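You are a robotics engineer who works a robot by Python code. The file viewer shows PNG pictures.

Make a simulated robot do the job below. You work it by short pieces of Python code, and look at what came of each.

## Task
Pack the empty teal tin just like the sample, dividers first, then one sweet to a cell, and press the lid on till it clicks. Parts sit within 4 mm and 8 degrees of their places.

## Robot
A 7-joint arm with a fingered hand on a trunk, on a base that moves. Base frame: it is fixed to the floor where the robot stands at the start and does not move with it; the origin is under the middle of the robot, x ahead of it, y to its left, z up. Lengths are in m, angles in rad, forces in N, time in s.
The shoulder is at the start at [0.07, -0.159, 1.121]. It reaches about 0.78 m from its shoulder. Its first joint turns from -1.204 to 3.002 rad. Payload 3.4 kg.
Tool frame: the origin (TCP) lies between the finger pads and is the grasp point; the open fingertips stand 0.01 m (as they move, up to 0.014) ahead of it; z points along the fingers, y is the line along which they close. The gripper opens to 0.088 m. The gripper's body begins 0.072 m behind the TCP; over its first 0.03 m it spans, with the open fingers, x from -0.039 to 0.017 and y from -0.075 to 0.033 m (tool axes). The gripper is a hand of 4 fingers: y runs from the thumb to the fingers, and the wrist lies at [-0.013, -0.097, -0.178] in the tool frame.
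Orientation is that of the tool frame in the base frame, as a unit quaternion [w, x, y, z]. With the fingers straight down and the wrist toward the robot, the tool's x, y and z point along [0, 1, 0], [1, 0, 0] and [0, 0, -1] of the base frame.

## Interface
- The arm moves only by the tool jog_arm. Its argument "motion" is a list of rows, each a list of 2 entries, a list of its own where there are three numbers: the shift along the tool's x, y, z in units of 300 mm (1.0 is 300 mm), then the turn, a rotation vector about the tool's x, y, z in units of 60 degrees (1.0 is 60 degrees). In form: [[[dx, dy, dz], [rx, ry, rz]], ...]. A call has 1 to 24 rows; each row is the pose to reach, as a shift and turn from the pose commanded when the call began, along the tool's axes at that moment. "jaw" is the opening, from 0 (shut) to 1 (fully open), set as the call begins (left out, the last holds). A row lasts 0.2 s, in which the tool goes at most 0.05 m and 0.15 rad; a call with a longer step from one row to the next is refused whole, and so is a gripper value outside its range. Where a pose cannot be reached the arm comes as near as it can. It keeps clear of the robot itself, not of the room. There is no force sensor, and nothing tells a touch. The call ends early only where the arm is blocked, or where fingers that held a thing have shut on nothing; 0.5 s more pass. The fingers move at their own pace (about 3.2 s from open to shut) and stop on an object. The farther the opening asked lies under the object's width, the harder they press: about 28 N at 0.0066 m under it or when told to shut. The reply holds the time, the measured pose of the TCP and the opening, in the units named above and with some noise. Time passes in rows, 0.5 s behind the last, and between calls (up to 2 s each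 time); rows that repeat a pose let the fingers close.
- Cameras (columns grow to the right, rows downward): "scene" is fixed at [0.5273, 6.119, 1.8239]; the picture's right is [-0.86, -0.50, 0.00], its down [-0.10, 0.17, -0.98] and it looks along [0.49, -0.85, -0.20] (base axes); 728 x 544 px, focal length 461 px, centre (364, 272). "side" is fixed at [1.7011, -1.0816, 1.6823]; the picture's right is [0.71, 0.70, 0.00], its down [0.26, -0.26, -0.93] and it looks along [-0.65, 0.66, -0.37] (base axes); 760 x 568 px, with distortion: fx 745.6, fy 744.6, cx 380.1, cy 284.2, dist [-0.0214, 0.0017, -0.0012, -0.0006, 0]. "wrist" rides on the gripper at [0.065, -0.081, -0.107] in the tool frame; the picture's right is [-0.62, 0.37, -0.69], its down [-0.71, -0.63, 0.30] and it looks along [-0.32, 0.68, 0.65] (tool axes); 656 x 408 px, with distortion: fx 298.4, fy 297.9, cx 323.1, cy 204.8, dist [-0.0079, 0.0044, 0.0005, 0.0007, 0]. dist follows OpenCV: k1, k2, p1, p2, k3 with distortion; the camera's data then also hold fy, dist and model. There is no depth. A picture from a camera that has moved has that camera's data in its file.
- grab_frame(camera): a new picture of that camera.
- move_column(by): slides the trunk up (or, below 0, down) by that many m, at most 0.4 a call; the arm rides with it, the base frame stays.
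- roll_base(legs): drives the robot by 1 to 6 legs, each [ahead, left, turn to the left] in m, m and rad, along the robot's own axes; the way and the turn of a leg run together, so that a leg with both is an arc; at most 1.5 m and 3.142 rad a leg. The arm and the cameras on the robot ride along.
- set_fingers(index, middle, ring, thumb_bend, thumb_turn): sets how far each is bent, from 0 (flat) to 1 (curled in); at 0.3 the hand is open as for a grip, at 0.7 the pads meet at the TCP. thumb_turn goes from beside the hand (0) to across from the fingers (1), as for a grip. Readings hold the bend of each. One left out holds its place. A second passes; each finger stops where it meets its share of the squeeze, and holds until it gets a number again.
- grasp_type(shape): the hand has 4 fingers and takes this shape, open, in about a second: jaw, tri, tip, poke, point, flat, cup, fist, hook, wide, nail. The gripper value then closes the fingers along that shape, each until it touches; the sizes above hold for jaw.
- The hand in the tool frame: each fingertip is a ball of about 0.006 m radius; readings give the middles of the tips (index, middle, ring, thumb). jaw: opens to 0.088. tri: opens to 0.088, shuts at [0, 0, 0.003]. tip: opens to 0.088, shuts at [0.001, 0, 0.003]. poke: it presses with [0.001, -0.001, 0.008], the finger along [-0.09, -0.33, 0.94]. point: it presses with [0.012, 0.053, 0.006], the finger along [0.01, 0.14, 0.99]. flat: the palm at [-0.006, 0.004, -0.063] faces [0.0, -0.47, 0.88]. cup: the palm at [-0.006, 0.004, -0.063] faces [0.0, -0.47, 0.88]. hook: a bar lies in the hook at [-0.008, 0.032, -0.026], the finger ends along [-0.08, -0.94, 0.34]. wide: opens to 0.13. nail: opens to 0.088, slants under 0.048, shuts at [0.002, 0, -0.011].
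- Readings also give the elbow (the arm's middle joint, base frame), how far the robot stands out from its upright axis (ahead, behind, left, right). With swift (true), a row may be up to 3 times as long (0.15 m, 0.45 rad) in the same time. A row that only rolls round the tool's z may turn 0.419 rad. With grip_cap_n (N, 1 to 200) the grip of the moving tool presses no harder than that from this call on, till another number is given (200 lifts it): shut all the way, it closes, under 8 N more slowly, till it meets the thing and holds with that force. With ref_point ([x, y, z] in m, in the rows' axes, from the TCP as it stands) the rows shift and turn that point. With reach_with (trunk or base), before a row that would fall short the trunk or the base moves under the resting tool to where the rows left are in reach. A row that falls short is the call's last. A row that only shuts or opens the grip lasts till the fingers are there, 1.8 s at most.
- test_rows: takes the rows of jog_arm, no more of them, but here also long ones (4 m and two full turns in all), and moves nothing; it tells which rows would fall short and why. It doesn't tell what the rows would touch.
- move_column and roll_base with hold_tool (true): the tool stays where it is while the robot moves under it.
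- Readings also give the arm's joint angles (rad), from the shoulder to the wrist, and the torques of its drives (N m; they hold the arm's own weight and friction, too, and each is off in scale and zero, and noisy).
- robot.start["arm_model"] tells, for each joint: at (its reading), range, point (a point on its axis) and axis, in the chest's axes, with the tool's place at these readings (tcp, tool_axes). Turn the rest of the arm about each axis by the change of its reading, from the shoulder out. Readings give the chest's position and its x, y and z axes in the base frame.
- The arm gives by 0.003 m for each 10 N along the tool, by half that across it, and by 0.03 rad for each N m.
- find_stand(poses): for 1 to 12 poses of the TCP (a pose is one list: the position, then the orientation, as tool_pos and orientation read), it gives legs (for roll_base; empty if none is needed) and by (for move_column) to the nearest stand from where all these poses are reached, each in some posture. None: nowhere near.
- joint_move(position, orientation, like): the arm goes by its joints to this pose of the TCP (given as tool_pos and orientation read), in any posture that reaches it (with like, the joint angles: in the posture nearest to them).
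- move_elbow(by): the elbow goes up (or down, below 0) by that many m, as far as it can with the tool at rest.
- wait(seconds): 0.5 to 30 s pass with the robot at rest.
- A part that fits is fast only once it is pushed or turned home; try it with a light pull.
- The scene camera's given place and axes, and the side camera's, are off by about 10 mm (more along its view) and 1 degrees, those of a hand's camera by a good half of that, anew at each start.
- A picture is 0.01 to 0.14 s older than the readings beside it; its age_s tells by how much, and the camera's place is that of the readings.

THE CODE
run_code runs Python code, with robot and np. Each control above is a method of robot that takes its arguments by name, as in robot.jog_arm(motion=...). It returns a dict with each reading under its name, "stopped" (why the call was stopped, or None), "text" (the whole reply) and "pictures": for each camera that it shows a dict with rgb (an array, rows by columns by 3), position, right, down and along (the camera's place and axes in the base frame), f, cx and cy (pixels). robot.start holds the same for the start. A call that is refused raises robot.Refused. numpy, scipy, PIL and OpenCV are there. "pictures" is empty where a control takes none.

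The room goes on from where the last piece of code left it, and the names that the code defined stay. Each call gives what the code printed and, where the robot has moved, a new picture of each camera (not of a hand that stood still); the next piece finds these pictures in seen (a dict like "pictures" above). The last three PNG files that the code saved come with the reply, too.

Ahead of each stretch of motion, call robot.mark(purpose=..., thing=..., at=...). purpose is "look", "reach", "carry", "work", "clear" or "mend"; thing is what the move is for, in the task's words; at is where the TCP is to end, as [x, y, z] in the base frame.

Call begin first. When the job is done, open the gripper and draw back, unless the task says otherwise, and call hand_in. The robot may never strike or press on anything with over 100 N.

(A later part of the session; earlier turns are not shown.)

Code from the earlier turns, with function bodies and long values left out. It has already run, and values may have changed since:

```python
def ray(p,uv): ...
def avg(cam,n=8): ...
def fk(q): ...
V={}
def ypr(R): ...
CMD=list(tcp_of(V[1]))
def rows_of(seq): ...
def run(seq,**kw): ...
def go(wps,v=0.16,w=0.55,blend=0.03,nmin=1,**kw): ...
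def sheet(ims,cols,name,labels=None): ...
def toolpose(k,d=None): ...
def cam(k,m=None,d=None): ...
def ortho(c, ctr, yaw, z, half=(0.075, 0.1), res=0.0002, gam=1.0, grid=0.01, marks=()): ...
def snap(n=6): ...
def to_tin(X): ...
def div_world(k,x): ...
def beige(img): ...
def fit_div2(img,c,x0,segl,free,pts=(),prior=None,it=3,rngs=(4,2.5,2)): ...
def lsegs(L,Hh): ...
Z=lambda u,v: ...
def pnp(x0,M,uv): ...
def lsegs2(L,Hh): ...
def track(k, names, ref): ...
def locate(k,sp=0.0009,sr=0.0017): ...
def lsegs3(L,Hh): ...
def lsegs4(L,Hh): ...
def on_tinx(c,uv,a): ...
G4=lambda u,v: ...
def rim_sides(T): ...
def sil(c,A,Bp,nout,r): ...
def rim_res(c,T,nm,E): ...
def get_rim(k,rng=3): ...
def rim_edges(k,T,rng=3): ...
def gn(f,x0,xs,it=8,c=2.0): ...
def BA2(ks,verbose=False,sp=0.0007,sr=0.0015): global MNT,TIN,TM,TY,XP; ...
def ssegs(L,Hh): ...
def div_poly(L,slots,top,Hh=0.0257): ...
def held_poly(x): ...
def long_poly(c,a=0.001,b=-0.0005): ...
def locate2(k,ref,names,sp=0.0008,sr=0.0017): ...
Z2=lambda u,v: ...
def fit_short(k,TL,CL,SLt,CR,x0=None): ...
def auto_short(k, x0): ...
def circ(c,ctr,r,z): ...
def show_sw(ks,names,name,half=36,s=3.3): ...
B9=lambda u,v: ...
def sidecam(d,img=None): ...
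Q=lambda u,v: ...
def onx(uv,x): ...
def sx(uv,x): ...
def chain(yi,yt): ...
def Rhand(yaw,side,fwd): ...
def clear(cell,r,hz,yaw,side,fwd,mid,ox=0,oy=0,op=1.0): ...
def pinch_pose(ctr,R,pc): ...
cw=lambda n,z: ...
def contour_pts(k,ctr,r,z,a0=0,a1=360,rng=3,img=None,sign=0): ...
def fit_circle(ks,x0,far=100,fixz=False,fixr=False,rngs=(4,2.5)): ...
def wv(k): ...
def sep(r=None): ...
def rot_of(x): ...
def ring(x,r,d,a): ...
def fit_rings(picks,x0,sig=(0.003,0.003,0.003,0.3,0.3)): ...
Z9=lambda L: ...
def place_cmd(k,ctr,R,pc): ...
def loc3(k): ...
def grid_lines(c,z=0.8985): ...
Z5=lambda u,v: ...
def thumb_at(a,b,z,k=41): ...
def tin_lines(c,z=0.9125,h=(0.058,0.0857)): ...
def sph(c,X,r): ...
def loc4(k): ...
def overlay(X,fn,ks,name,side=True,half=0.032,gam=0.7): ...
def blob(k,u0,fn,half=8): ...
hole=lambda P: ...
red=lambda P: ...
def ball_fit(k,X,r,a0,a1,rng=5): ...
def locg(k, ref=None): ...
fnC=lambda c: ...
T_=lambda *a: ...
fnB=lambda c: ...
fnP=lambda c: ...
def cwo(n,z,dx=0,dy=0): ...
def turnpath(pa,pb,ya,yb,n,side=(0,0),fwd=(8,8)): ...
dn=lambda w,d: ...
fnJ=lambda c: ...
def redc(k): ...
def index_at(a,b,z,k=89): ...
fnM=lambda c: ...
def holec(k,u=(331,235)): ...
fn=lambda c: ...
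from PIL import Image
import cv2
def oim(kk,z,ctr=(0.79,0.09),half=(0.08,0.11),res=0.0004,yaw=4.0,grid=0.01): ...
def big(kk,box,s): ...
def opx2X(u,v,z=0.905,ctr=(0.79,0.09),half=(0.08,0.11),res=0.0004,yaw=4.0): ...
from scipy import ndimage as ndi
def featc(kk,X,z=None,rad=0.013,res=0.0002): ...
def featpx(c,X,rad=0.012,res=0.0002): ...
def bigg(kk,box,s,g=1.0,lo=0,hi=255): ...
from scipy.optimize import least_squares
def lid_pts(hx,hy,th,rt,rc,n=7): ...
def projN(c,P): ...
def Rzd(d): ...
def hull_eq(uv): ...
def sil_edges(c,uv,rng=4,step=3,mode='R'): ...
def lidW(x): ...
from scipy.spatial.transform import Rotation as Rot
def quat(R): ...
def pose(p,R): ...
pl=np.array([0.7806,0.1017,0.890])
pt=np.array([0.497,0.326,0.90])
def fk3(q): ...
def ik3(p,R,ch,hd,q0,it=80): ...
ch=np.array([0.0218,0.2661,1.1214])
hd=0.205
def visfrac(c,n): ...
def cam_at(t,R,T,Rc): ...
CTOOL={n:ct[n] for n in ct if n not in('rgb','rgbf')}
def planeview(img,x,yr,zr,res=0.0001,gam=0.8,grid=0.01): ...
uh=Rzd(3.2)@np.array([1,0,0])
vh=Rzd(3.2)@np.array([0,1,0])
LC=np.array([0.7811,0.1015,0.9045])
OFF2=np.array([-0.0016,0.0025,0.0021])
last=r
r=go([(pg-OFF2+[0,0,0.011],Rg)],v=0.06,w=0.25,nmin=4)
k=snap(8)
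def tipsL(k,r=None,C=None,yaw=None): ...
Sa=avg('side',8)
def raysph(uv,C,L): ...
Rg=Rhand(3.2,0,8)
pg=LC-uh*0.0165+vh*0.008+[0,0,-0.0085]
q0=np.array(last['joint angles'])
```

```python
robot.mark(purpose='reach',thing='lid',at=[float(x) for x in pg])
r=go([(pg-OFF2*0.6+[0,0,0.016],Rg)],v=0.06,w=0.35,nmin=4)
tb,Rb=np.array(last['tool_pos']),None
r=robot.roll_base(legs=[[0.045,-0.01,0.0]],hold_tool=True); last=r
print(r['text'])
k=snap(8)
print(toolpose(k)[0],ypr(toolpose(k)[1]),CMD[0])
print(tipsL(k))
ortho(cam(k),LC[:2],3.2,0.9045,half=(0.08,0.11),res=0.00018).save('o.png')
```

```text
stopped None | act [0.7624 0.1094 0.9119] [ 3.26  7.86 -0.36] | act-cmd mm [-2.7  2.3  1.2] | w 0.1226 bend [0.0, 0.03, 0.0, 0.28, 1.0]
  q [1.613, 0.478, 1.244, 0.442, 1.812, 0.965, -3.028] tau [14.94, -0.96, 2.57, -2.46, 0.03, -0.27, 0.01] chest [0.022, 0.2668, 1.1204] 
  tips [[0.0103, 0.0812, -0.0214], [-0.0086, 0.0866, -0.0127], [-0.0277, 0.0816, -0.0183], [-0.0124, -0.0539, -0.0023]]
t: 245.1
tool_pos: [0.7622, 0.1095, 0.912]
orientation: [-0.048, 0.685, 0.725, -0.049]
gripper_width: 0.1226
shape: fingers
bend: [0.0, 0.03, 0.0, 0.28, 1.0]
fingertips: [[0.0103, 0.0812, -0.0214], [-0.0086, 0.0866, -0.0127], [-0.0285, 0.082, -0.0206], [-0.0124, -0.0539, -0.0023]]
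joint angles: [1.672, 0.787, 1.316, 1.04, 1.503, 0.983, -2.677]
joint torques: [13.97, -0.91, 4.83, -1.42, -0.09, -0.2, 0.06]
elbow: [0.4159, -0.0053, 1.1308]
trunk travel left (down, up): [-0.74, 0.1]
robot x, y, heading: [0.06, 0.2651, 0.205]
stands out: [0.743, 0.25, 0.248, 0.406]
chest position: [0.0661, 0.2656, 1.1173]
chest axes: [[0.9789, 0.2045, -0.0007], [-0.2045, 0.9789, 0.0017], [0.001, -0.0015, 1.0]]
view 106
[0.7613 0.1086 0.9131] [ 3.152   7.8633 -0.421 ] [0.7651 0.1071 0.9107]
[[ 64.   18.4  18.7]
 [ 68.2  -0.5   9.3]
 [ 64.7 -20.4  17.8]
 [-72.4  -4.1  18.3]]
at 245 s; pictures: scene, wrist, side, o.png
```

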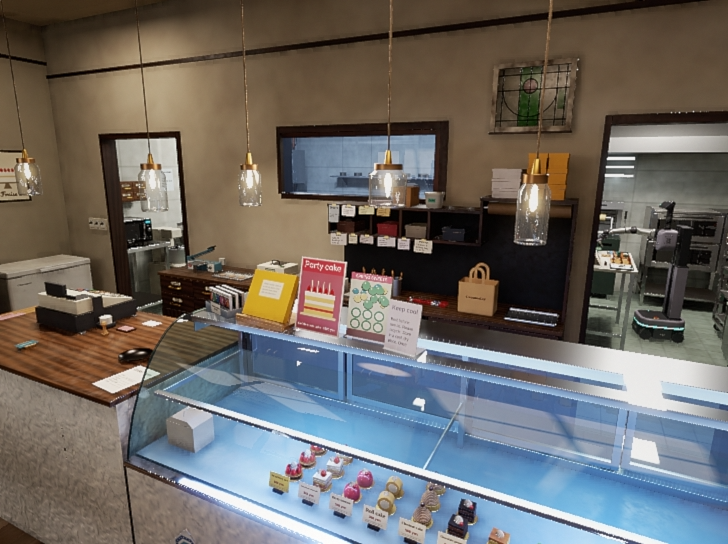

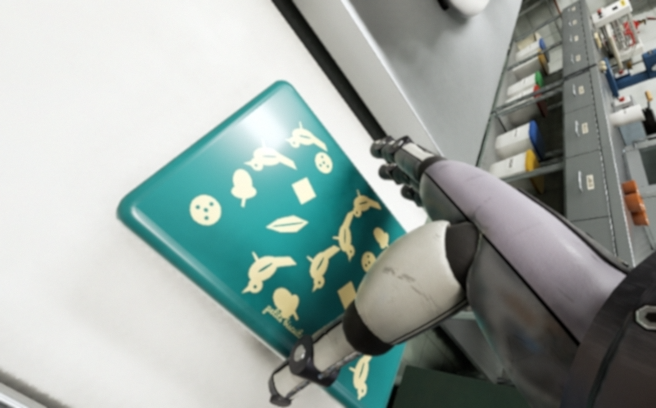

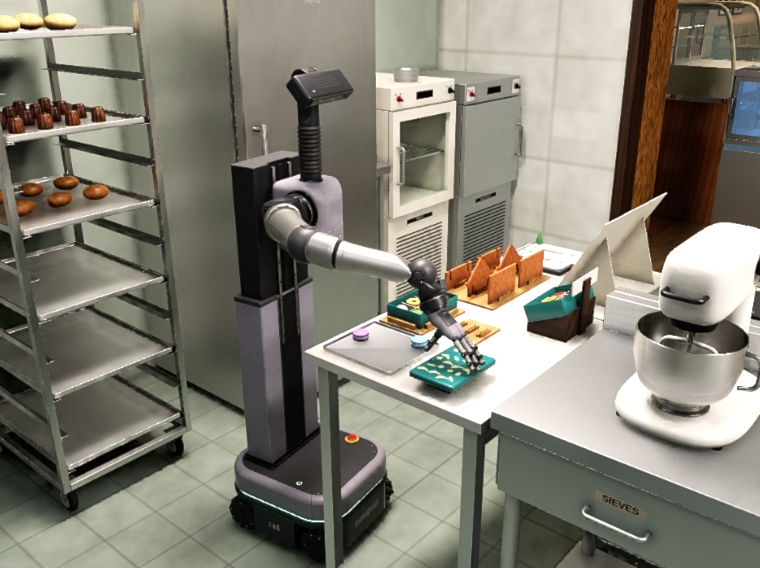

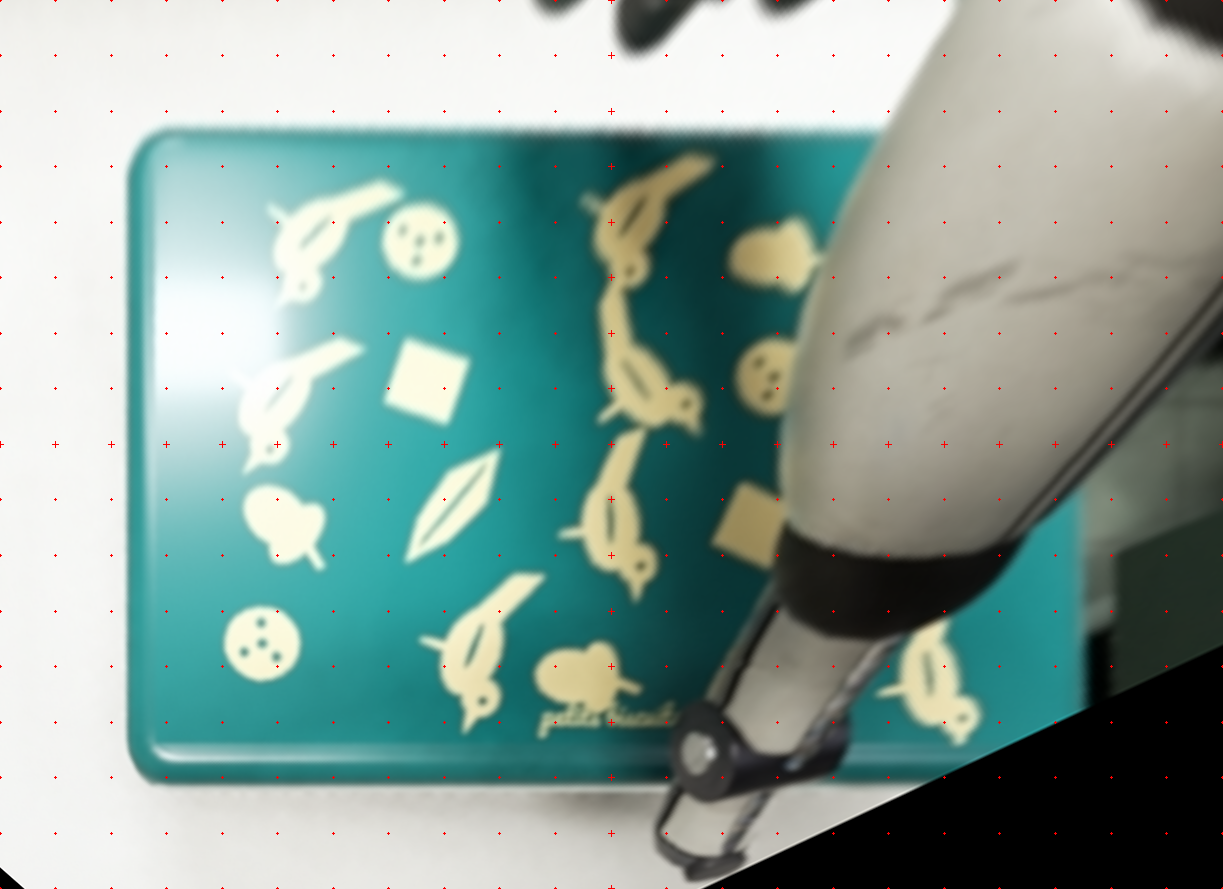

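```python
tg=CMD[0]+uh*0.003+[0,0,-0.0195]
seq=[(CMD[0]+uh*0.003*a+np.array([0,0,-0.0195*b]),CMD[1].copy()) for a,b in ((0.6,0.15),(1,0.45),(1,0.75),(1,0.93),(1,1))]
r=run(seq)
k=snap(8)
print(toolpose(k)[0],ypr(toolpose(k)[1]),CMD[0])
print(tipsL(k))
ortho(cam(k),LC[:2],3.2,0.9045,half=(0.08,0.11),res=0.00018).save('o.png')
```

```text
stopped None | act [0.765  0.1095 0.8931] [ 3.04  7.81 -0.31] | act-cmd mm [-3.1  2.2  1.8] | w 0.1239 bend [0.0, 0.03, 0.0, 0.18, 1.0]
  q [1.632, 0.761, 1.312, 0.995, 1.51, 0.944, -2.69] tau [12.59, -1.02, 4.32, -2.02, -0.07, -0.27, -0.05] chest [0.066, 0.266, 1.1173] 
  tips [[0.0103, 0.0812, -0.0214], [-0.0086, 0.0866, -0.0127], [-0.0285, 0.082, -0.0206], [-0.0146, -0.0554, -0.0039]]
view 107
[0.765  0.1095 0.8931] [ 3.0378  7.8081 -0.3074] [0.7681 0.1072 0.8912]
[[ 67.8  18.8  -1.3]
 [ 71.9  -0.1 -10.6]
 [ 68.3 -20.   -2.2]
 [-70.   -5.6  -0.1]]
at 247 s; pictures: scene, wrist, side, o.png
```

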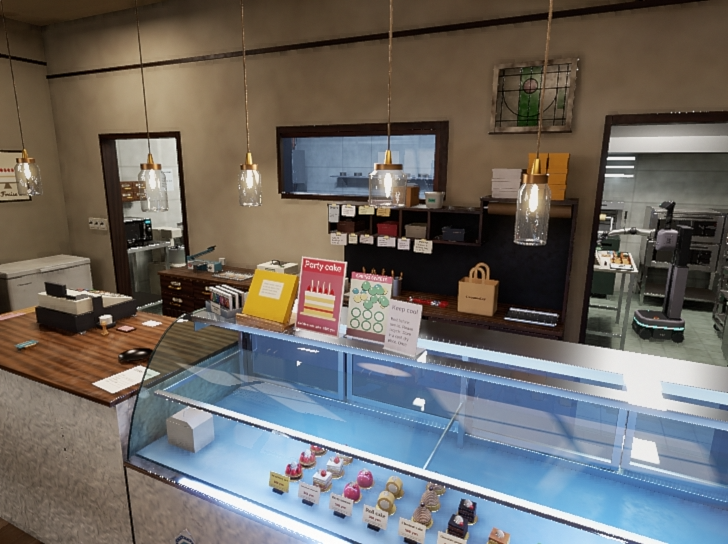

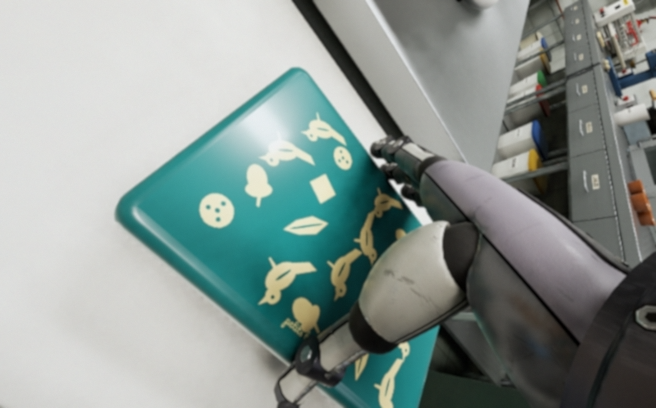

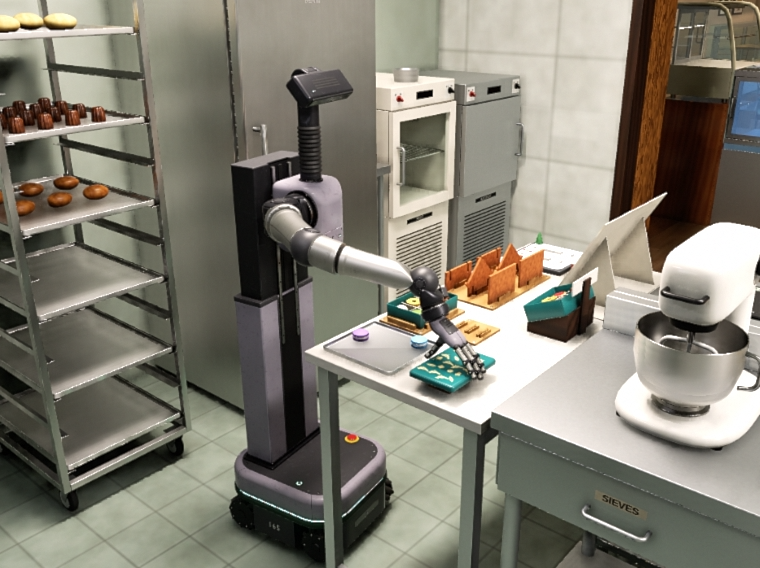

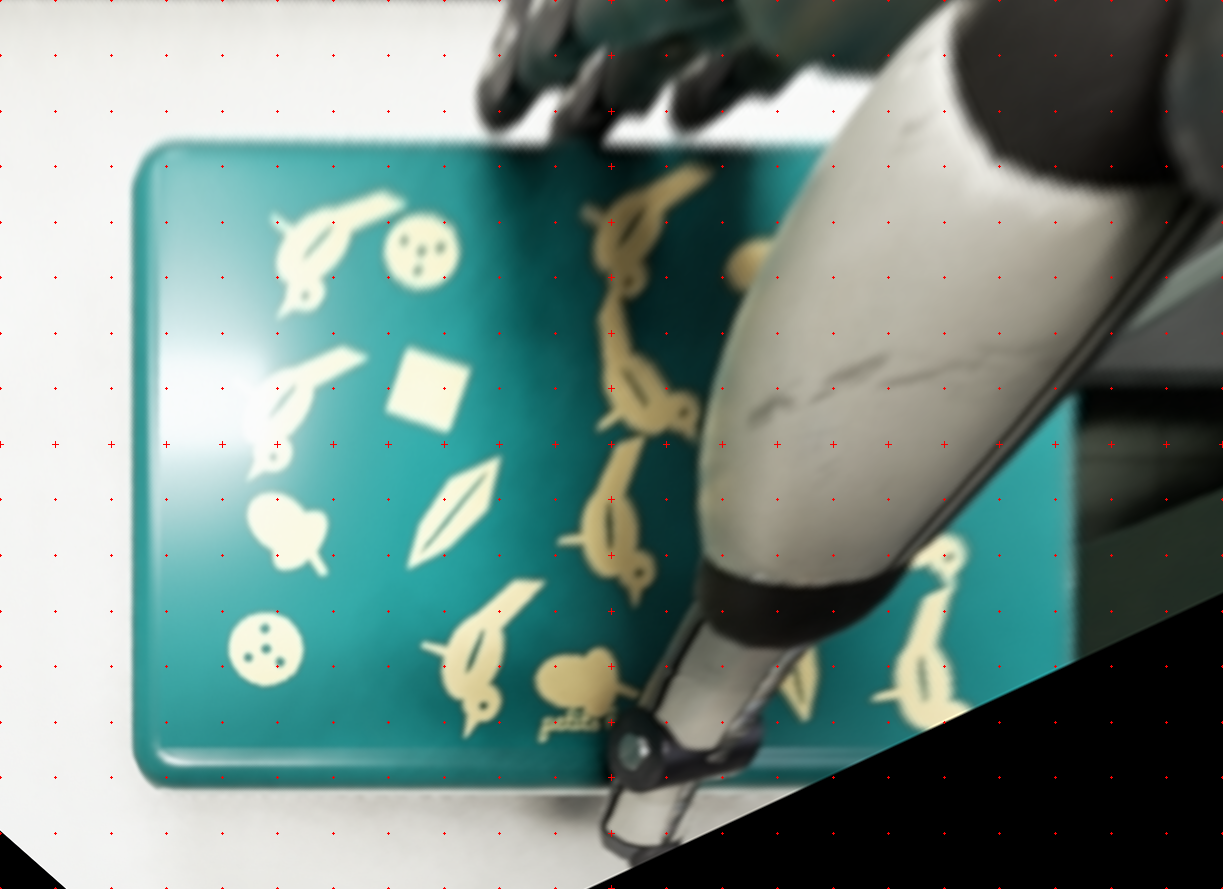

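```python
r=robot.set_fingers(index=0.13,middle=0.19,ring=0.13,thumb_bend=0.42); last=r
print(r['bend'],r['fingertips'],r['joint torques'],r['gripper_width'])
k=snap(8)
print(toolpose(k)[0],ypr(toolpose(k)[1]),CMD[0])
print(tipsL(k))
ortho(cam(k),LC[:2],3.2,0.9045,half=(0.08,0.11),res=0.00018).save('o.png')
Sa=avg('side',8)
Image.fromarray(np.clip(Sa['rgbf'],0,255).astype(np.uint8)).crop((395,290,515,400)).resize((1200,1100),Image.BICUBIC).save('s2.png')
```

```text
[0.01, 0.07, 0.04, 0.21, 1.0] [[0.0085, 0.0789, -0.0181], [-0.0085, 0.0822, -0.0105], [-0.0261, 0.0772, -0.0161], [-0.0122, -0.0548, -0.0033]] [11.26, -0.59, 3.52, -1.06, 0.23, 0.23, -0.03] 0.1212
view 108
[0.7654 0.1103 0.8964] [ 3.2188  7.5332 -0.4362] [0.7681 0.1072 0.8912]
[[ 65.4  18.1  -0.5]
 [ 67.6   1.1  -8.5]
 [ 63.4 -16.5  -2.3]
 [-69.1  -2.6   2.4]]
at 248 s; pictures: scene, wrist, side, o.png, s2.png
```

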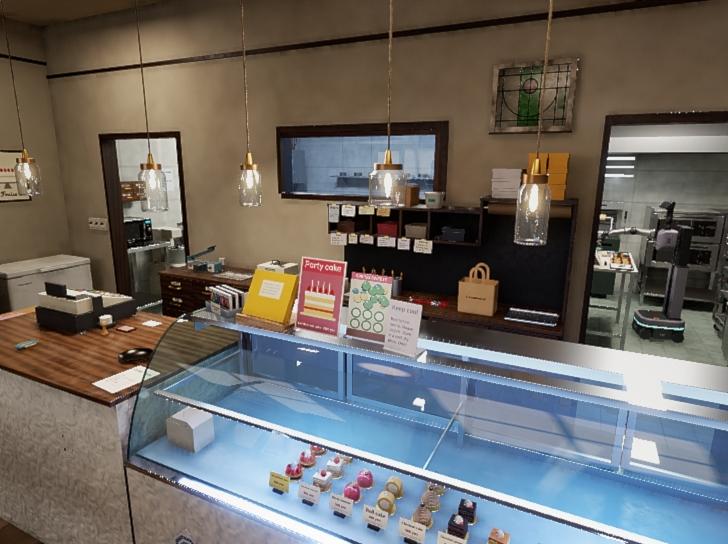

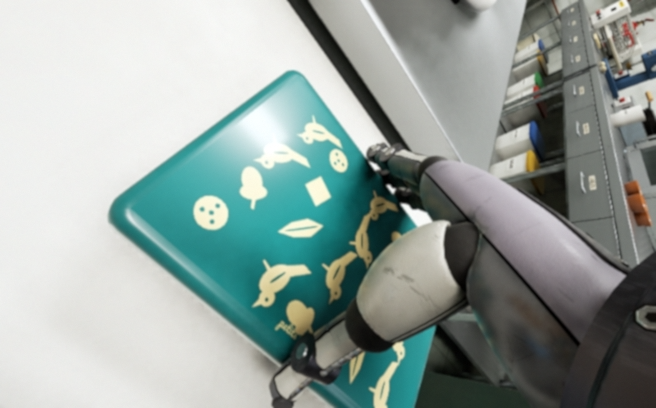

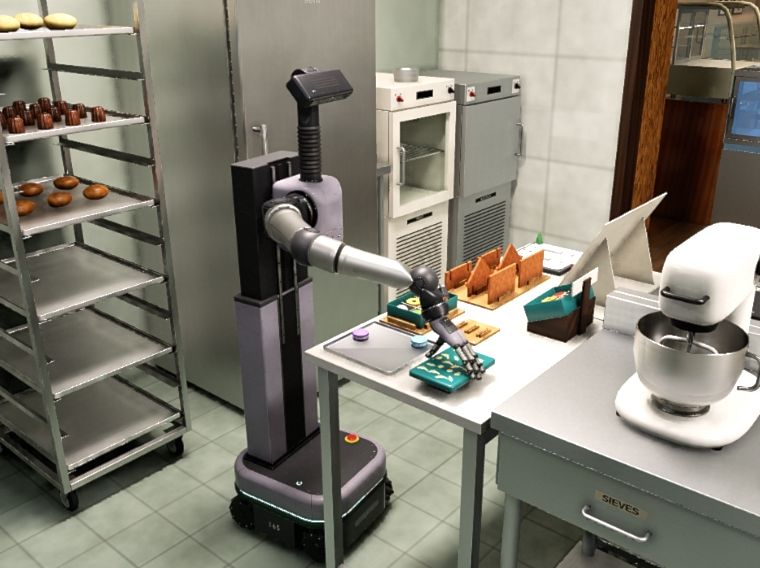

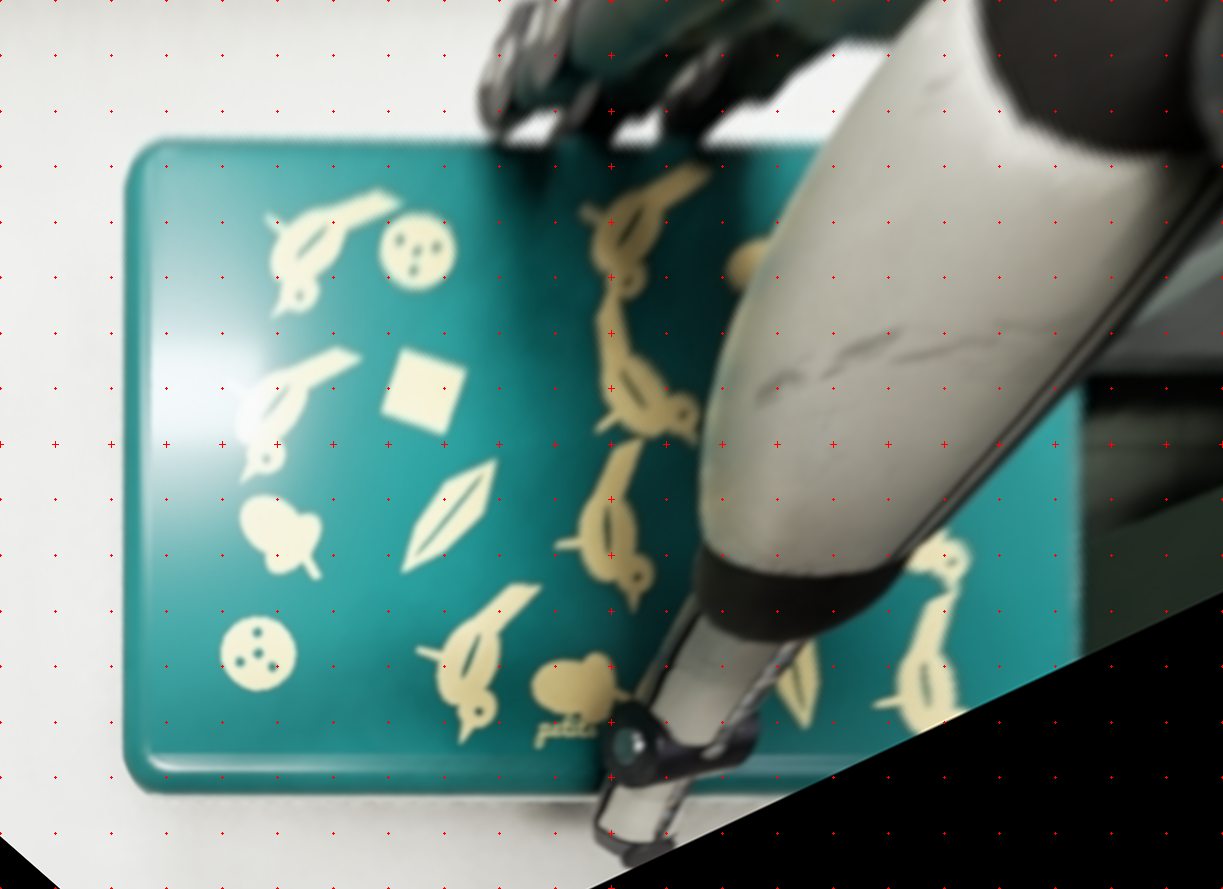

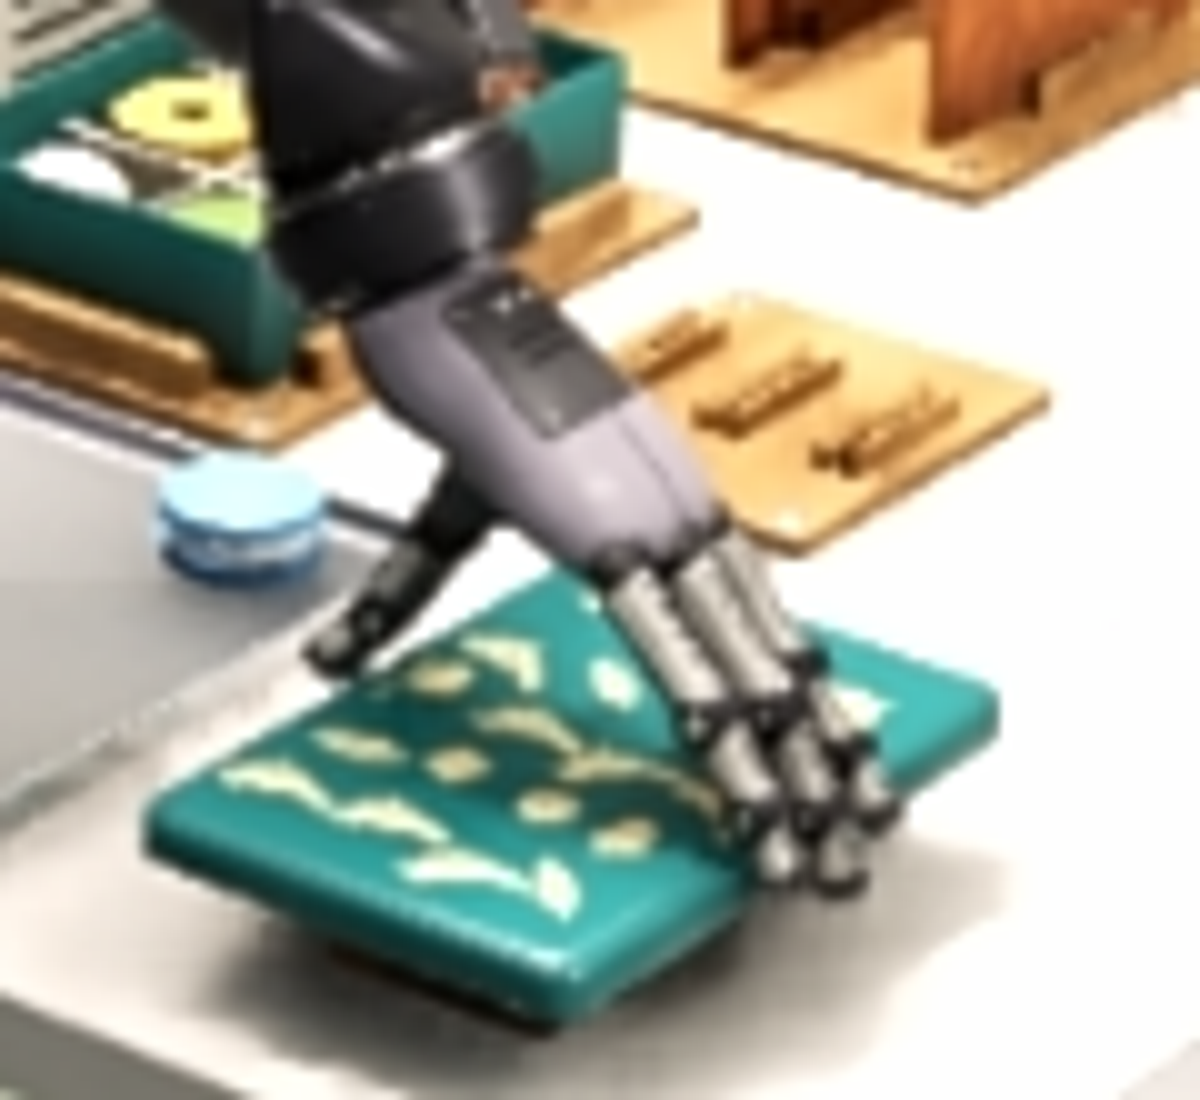

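```python
sheet([bigg(kk,(255,315,365,408),6,0.6) for kk in (105,106,107,108)],2,'s.png',labels=['105','106','107','108'])
sheet([Image.fromarray(planeview(V[kk]['rgbf'],-0.012,(-0.08,-0.015),(-0.045,0.015),res=0.0001,gam=0.6)) for kk in (105,106,107,108)],2,'s2.png',labels=['105','106','107','108'])
sheet([bigg(kk,(350,125,450,225),6,0.5) for kk in (107,108)],2,'s3.png')
```

```text
at 248 s; pictures: s.png, s2.png, s3.png
```

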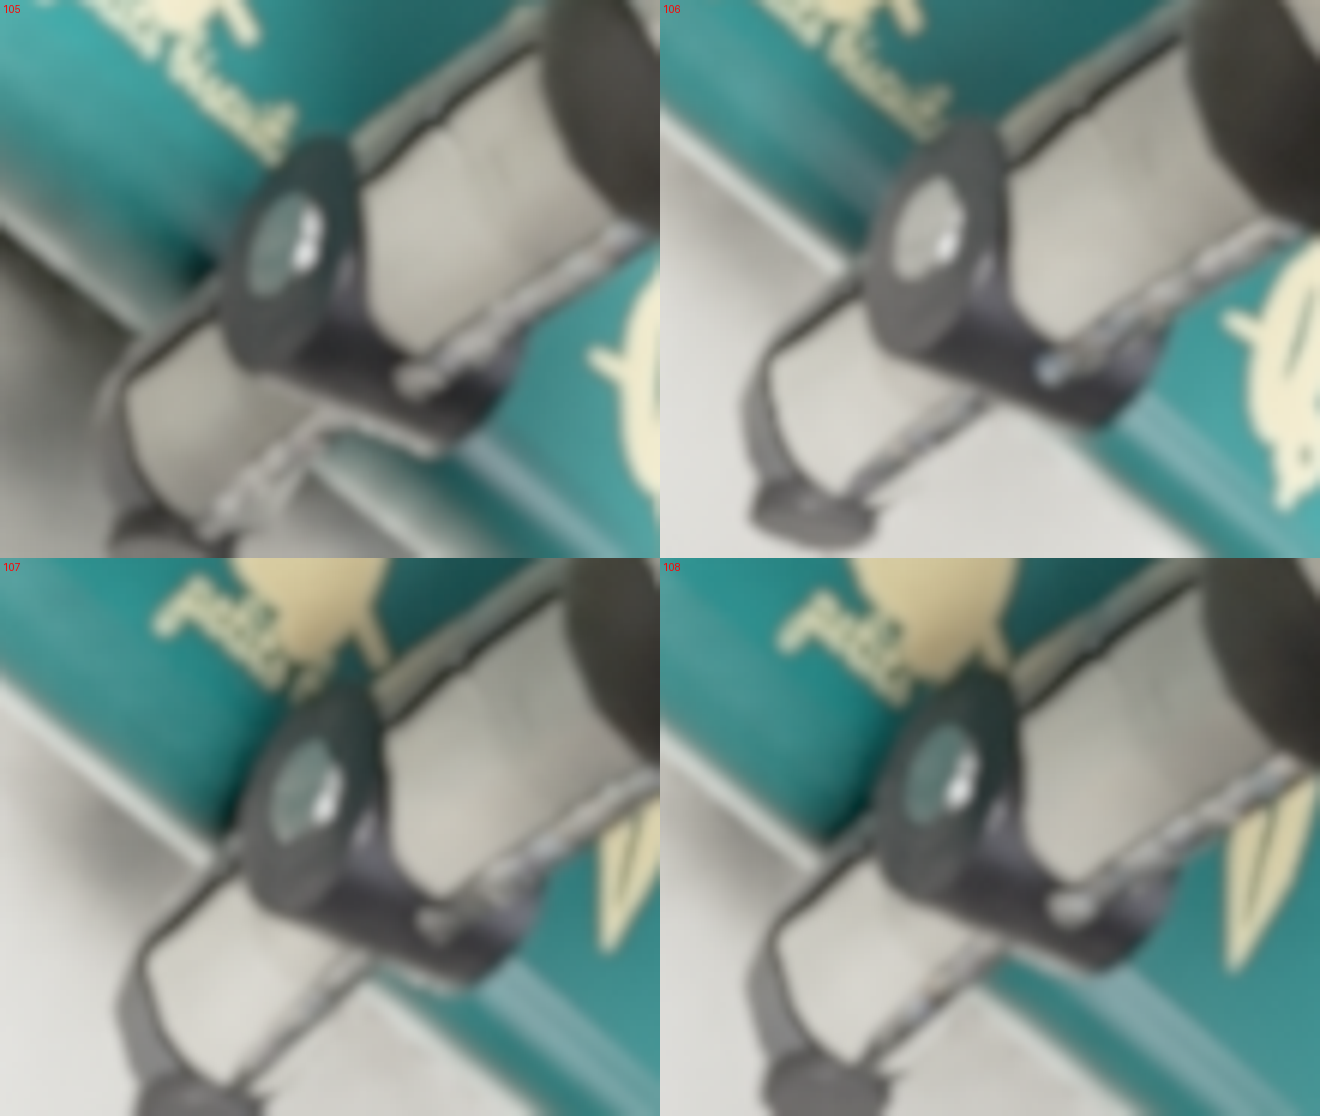

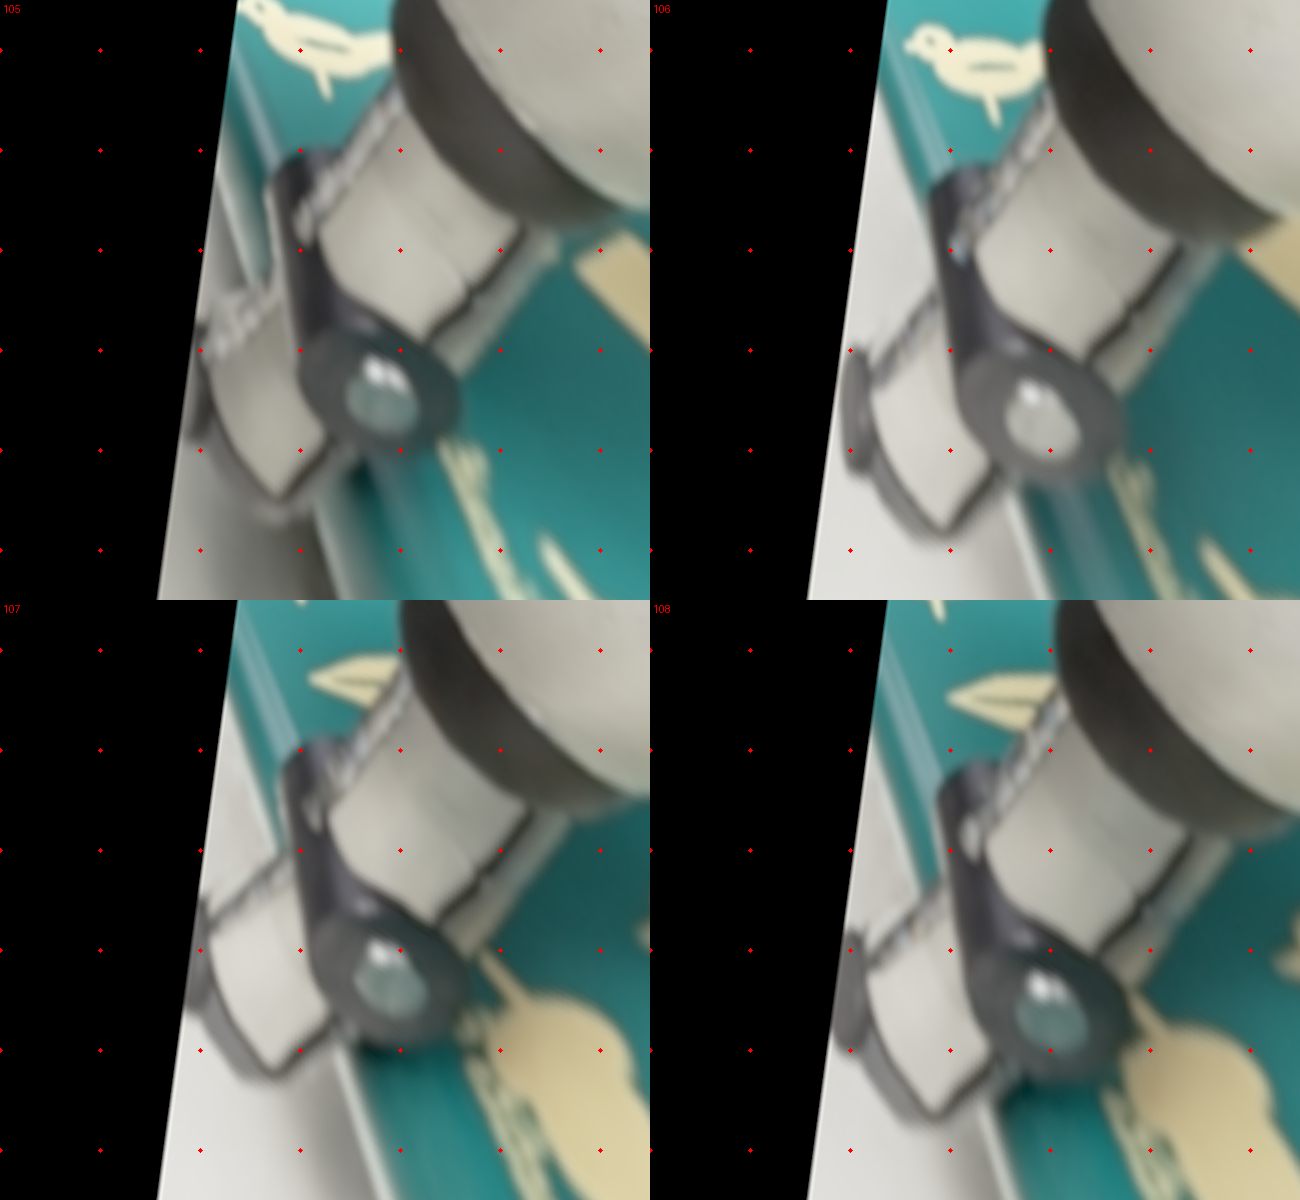

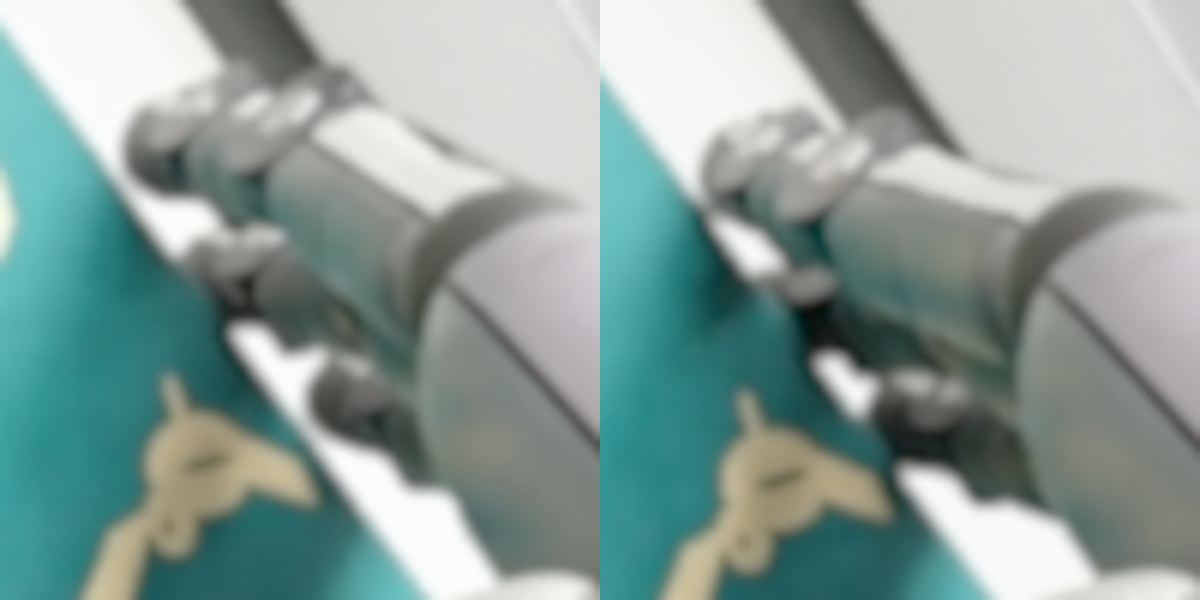

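```python
robot.mark(purpose='reach',thing='lid',at=[float(x) for x in pg])
r=robot.set_fingers(index=0.005,middle=0.05,ring=0.0,thumb_bend=0.2,thumb_turn=0.97); last=r
print(r['bend'],r['fingertips'],r['joint torques'],r['gripper_width'])
k=snap(8)
print(toolpose(k)[0],ypr(toolpose(k)[1]),CMD[0])
print(tipsL(k))
ortho(cam(k),LC[:2],3.2,0.9045,half=(0.08,0.11),res=0.00018).save('o.png')
Image.fromarray(planeview(V[k]['rgbf'],r['fingertips'][3][0],(-0.08,-0.015),(-0.045,0.015),res=0.0001,gam=0.6)).save('s2.png')
```

```text
[0.01, 0.05, 0.01, 0.22, 0.98] [[0.0085, 0.0789, -0.0181], [-0.009, 0.0832, -0.0106], [-0.0276, 0.0824, -0.0194], [0.0061, -0.0579, -0.0018]] [12.46, -0.6, 3.92, -0.96, 0.06, 0.01, 0.05] 0.1237
view 109
[0.7664 0.1103 0.8951] [ 3.1833  7.6949 -0.3318] [0.7681 0.1072 0.8912]
[[ 66.4  18.1  -2. ]
 [ 69.7   0.6 -10.1]
 [ 70.  -18.1  -1.3]
 [-71.3  15.8   0.2]]
at 249 s; pictures: scene, wrist, side, o.png, s2.png
```

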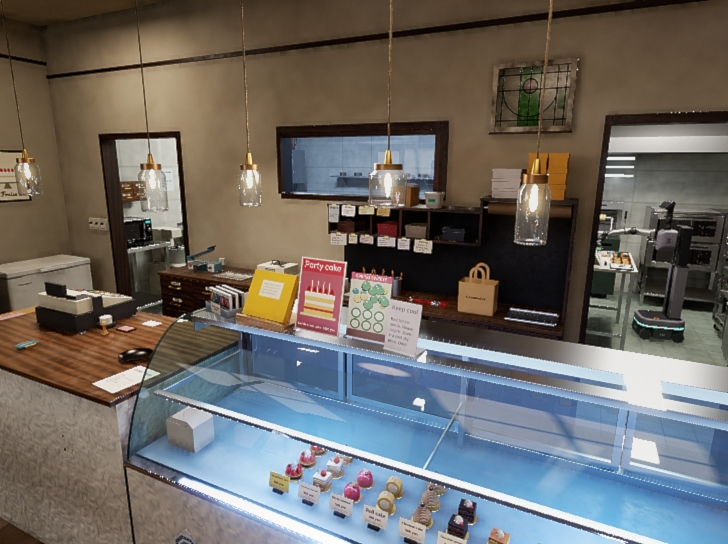

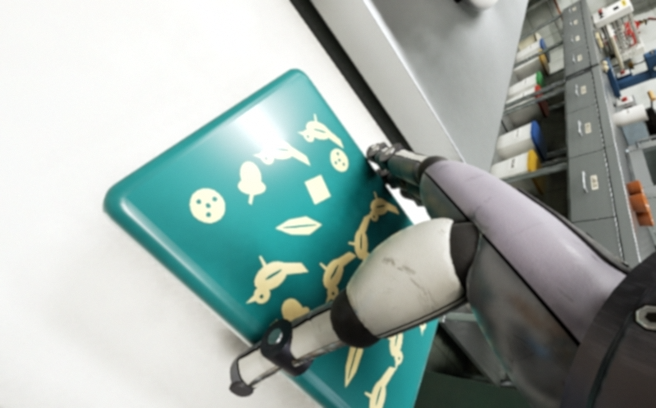

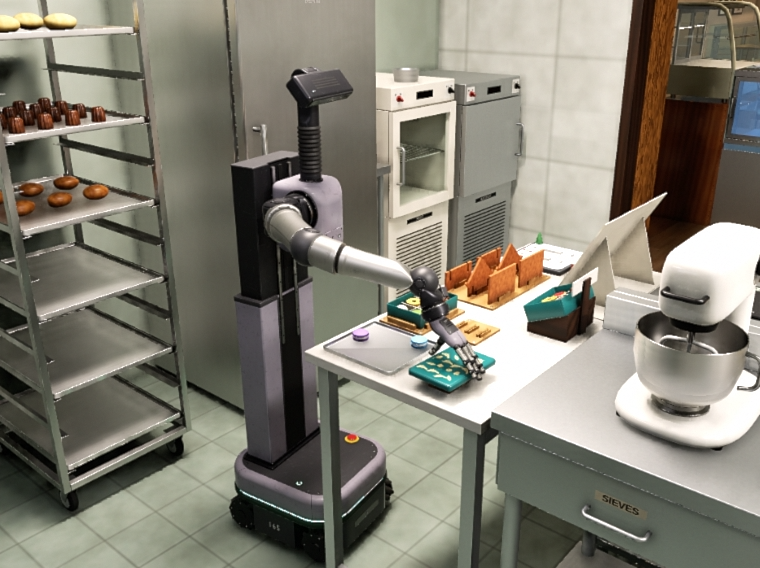

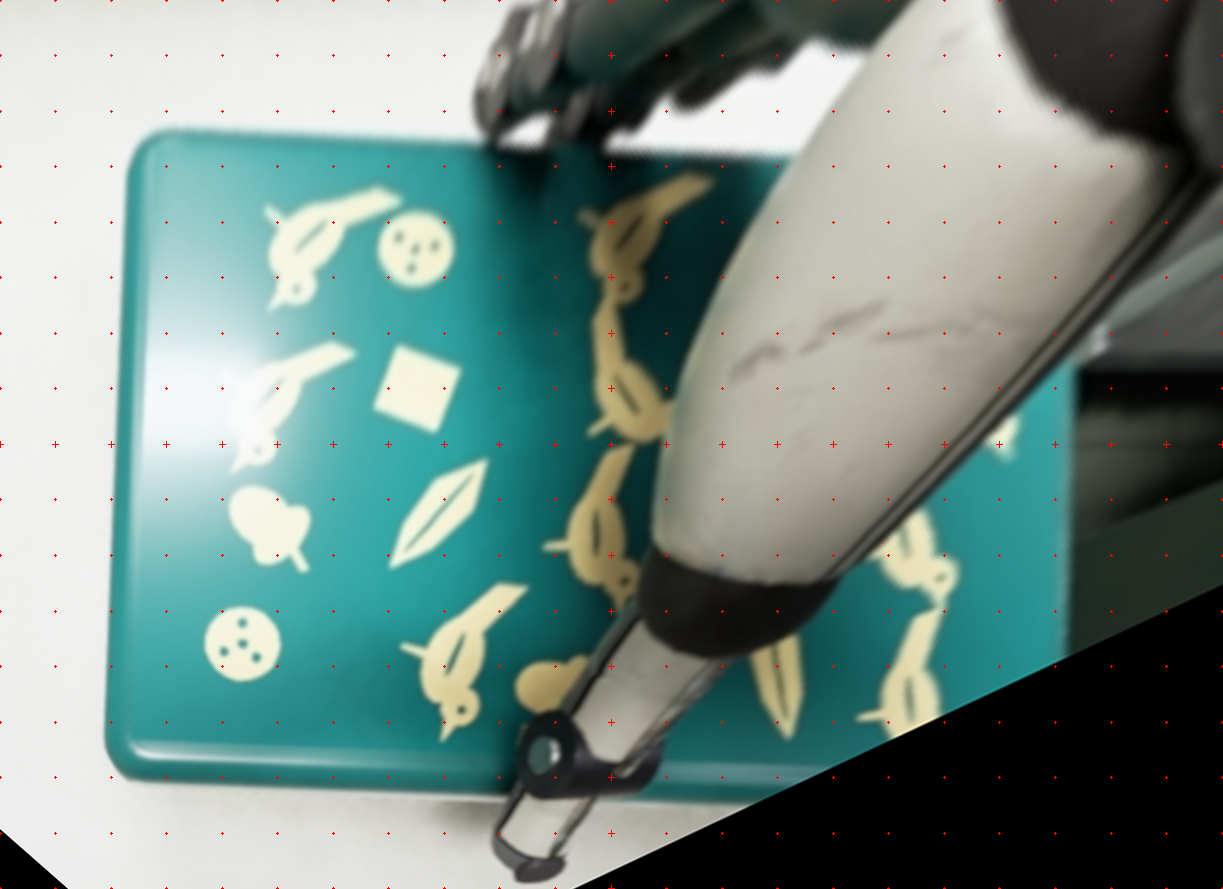

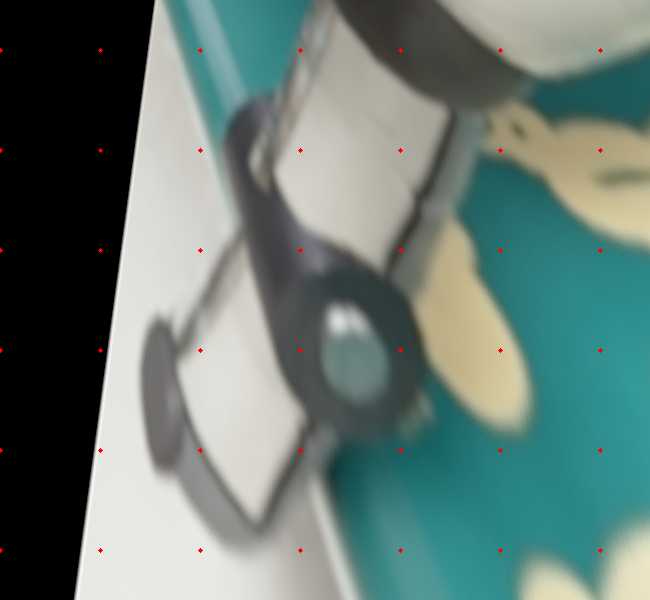

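```python
LRES=0.00025
def lidview(c,Cn,Rn,half=(0.075,0.105),res=LRES,z=0.0):
    xs=np.arange(half[0],-half[0]-1e-9,-res); ys=np.arange(half[1],-half[1]-1e-9,-res)
    X,Y=np.meshgrid(xs,ys,indexing='ij'); P=np.c_[X.ravel(),Y.ravel(),np.full(X.size,z)]@Rn.T+Cn
    uv=projN(c,P).astype(np.float32)
    return cv2.remap(c['rgbf'].astype(np.float32),uv[:,0].reshape(X.shape),uv[:,1].reshape(X.shape),cv2.INTER_CUBIC)
def hp(im):
    g=im[...,0]-0.3*im[...,2]
    return (ndi.gaussian_filter(g,1.2)-ndi.gaussian_filter(g,7)).astype(np.float32)
c6=cam(106); o6=np.array(c6['position'])
C6=LC+uh*0.0002-vh*0.0001; C6=o6+(C6-o6)*0.996; R6=Rzd(3.15)
LT=hp(lidview(c6,C6,R6))
fp=[(262,644),(421,241),(427,381),(285,525),(452,506),(305,250),(275,410),(470,655),(615,535),(650,390),(630,225),(575,680),(765,255),(930,680),(370,198),(520,590)]
LFP=np.array([[((444.4-v)*0.18-0.2)*0.996e-3,((611.1-u)*0.18+0.1)*0.996e-3,0] for u,v in fp])
def lidpose(c,Cn,Rn,fix_tilt=False,verbose=True,srch=(30,8,4)):
    Cn=Cn.copy();Rn=Rn.copy()
    for S_ in srch:
        I=hp(lidview(c,Cn,Rn)); ob=[];pts=[]
        for X in LFP:
            v=int(round((0.075-X[0])/LRES));u=int(round((0.105-X[1])/LRES));h=34
            T=LT[v-h:v+h+1,u-h:u+h+1]; W=I[v-h-S_:v+h+1+S_,u-h-S_:u+h+1+S_]
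            m=cv2.matchTemplate(W,T,cv2.TM_CCOEFF_NORMED); i,j=np.unravel_index(np.argmax(m),m.shape)
            if m[i,j]<(0.7 if S_>10 else 0.9) or i in(0,2*S_) or j in(0,2*S_): continue
            di=0.5*(m[i-1,j]-m[i+1,j])/(m[i-1,j]-2*m[i,j]+m[i+1,j]); dj=0.5*(m[i,j-1]-m[i,j+1])/(m[i,j-1]-2*m[i,j]+m[i,j+1])
            X0=np.array([0.075-v*LRES,0.105-u*LRES,0]); X1=X0-np.array([i+di-S_,j+dj-S_,0])*LRES
            ob.append(projN(c,(Rn@X1+Cn)[None])[0]);pts.append(X0)
        ob=np.array(ob);pts=np.array(pts)
        def f(x):
            Rr=Rot.from_rotvec(x[3:]).as_matrix()@Rn
            e=(projN(c,pts@Rr.T+Cn+x[:3])-ob).ravel()
            return np.r_[e,(1e3 if fix_tilt else 0)*Rr[:2,2]]
        s=least_squares(f,np.zeros(6),loss='soft_l1',f_scale=0.2,x_scale=[1e-3]*3+[1e-2]*3)
        Cn=Cn+s.x[:3];Rn=Rot.from_rotvec(s.x[3:]).as_matrix()@Rn
    if verbose: print('lid n',len(pts),'rms',round(float(np.sqrt(np.mean(s.fun[:-2]**2))),3),'C',Cn.round(4),'yaw %.2f far-up %.2f left-up %.2f'%(np.degrees(np.arctan2(Rn[1,0],Rn[0,0])),np.degrees(np.arcsin(Rn[2,0])),np.degrees(np.arcsin(Rn[2,1]))))
    return Cn,Rn
LP={}
for kk in (103,105,106,107,108,109): LP[kk]=lidpose(cam(kk),C6,R6)
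def tips_lid(k,r=None):
    r=last if r is None else r; t,R=toolpose(k); Cn,Rn=LP[k]
    return np.round(((np.array(r['fingertips'])@R.T+t)-Cn)@Rn*1000,1)
print(tips_lid(109))
```

```text
lid n 15 rms 0.06 C [0.7809 0.102  0.9049] yaw 3.13 far-up 0.04 left-up -0.03
lid n 13 rms 0.055 C [0.7825 0.1014 0.9042] yaw 3.22 far-up -0.05 left-up 0.18
lid n 16 rms 0.001 C [0.7809 0.1017 0.905 ] yaw 3.15 far-up -0.00 left-up 0.00
lid n 14 rms 0.051 C [0.7806 0.1009 0.9035] yaw 3.22 far-up 0.03 left-up 0.16
lid n 14 rms 0.048 C [0.7789 0.1022 0.9051] yaw 3.03 far-up -0.09 left-up 0.10
lid n 12 rms 0.063 C [0.7782 0.1038 0.9051] yaw 0.94 far-up -0.39 left-up 0.11
[[ 68.6  18.3  -2.2]
 [ 72.6   1.  -10.1]
 [ 73.6 -17.6  -1.3]
 [-69.   10.6  -0.9]]
at 249 s; pictures: none, as the robot has not moved
```

```python
t9,R9=toolpose(109); Cn,Rn=LP[109]
Rd=Rhand(0.94,0,9.2)
pd=Cn+Rzd(0.94)@np.array([0.0003,0,-0.0012])-Rd@np.array([-0.002,0.0155,-0.0097])
print((pd-t9)*1000)
newp=CMD[0]+(pd-t9); newR=Rd@R9.T@CMD[1]
robot.mark(purpose='reach',thing='lid',at=[float(x) for x in pd])
r=go([(newp,newR)],v=0.03,w=0.2,nmin=4,grip_cap_n=14)
k=snap(8); LP[k]=lidpose(cam(k),*LP[109]); print(tips_lid(k))
```

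```text
[-4.8256 -4.8278  1.6833]
stopped None | act [0.7611 0.1038 0.8978] [ 0.79  9.07 -0.19] | act-cmd mm [-2.2  1.4  4.9] | w 0.1215 bend [0.03, 0.05, 0.01, 0.24, 0.95]
  q [1.648, 0.773, 1.302, 1.011, 1.506, 0.977, -2.646] tau [12.41, -0.61, 3.9, -1.13, -0.04, 0.13, 0.05] chest [0.0661, 0.266, 1.1173] 
  tips [[0.0083, 0.0774, -0.0153], [-0.0095, 0.0836, -0.0097], [-0.0276, 0.0824, -0.0194], [0.0079, -0.0598, -0.0019]]
view 110
lid n 13 rms 0.038 C [0.7701 0.0999 0.9058] yaw -3.72 far-up -0.25 left-up -0.08
[[ 68.7  17.8  -4.7]
 [ 75.4   0.5 -11.2]
 [ 77.1 -17.5  -1.4]
 [-68.4   6.6   3.1]]
at 251 s; pictures: scene, wrist, side
```

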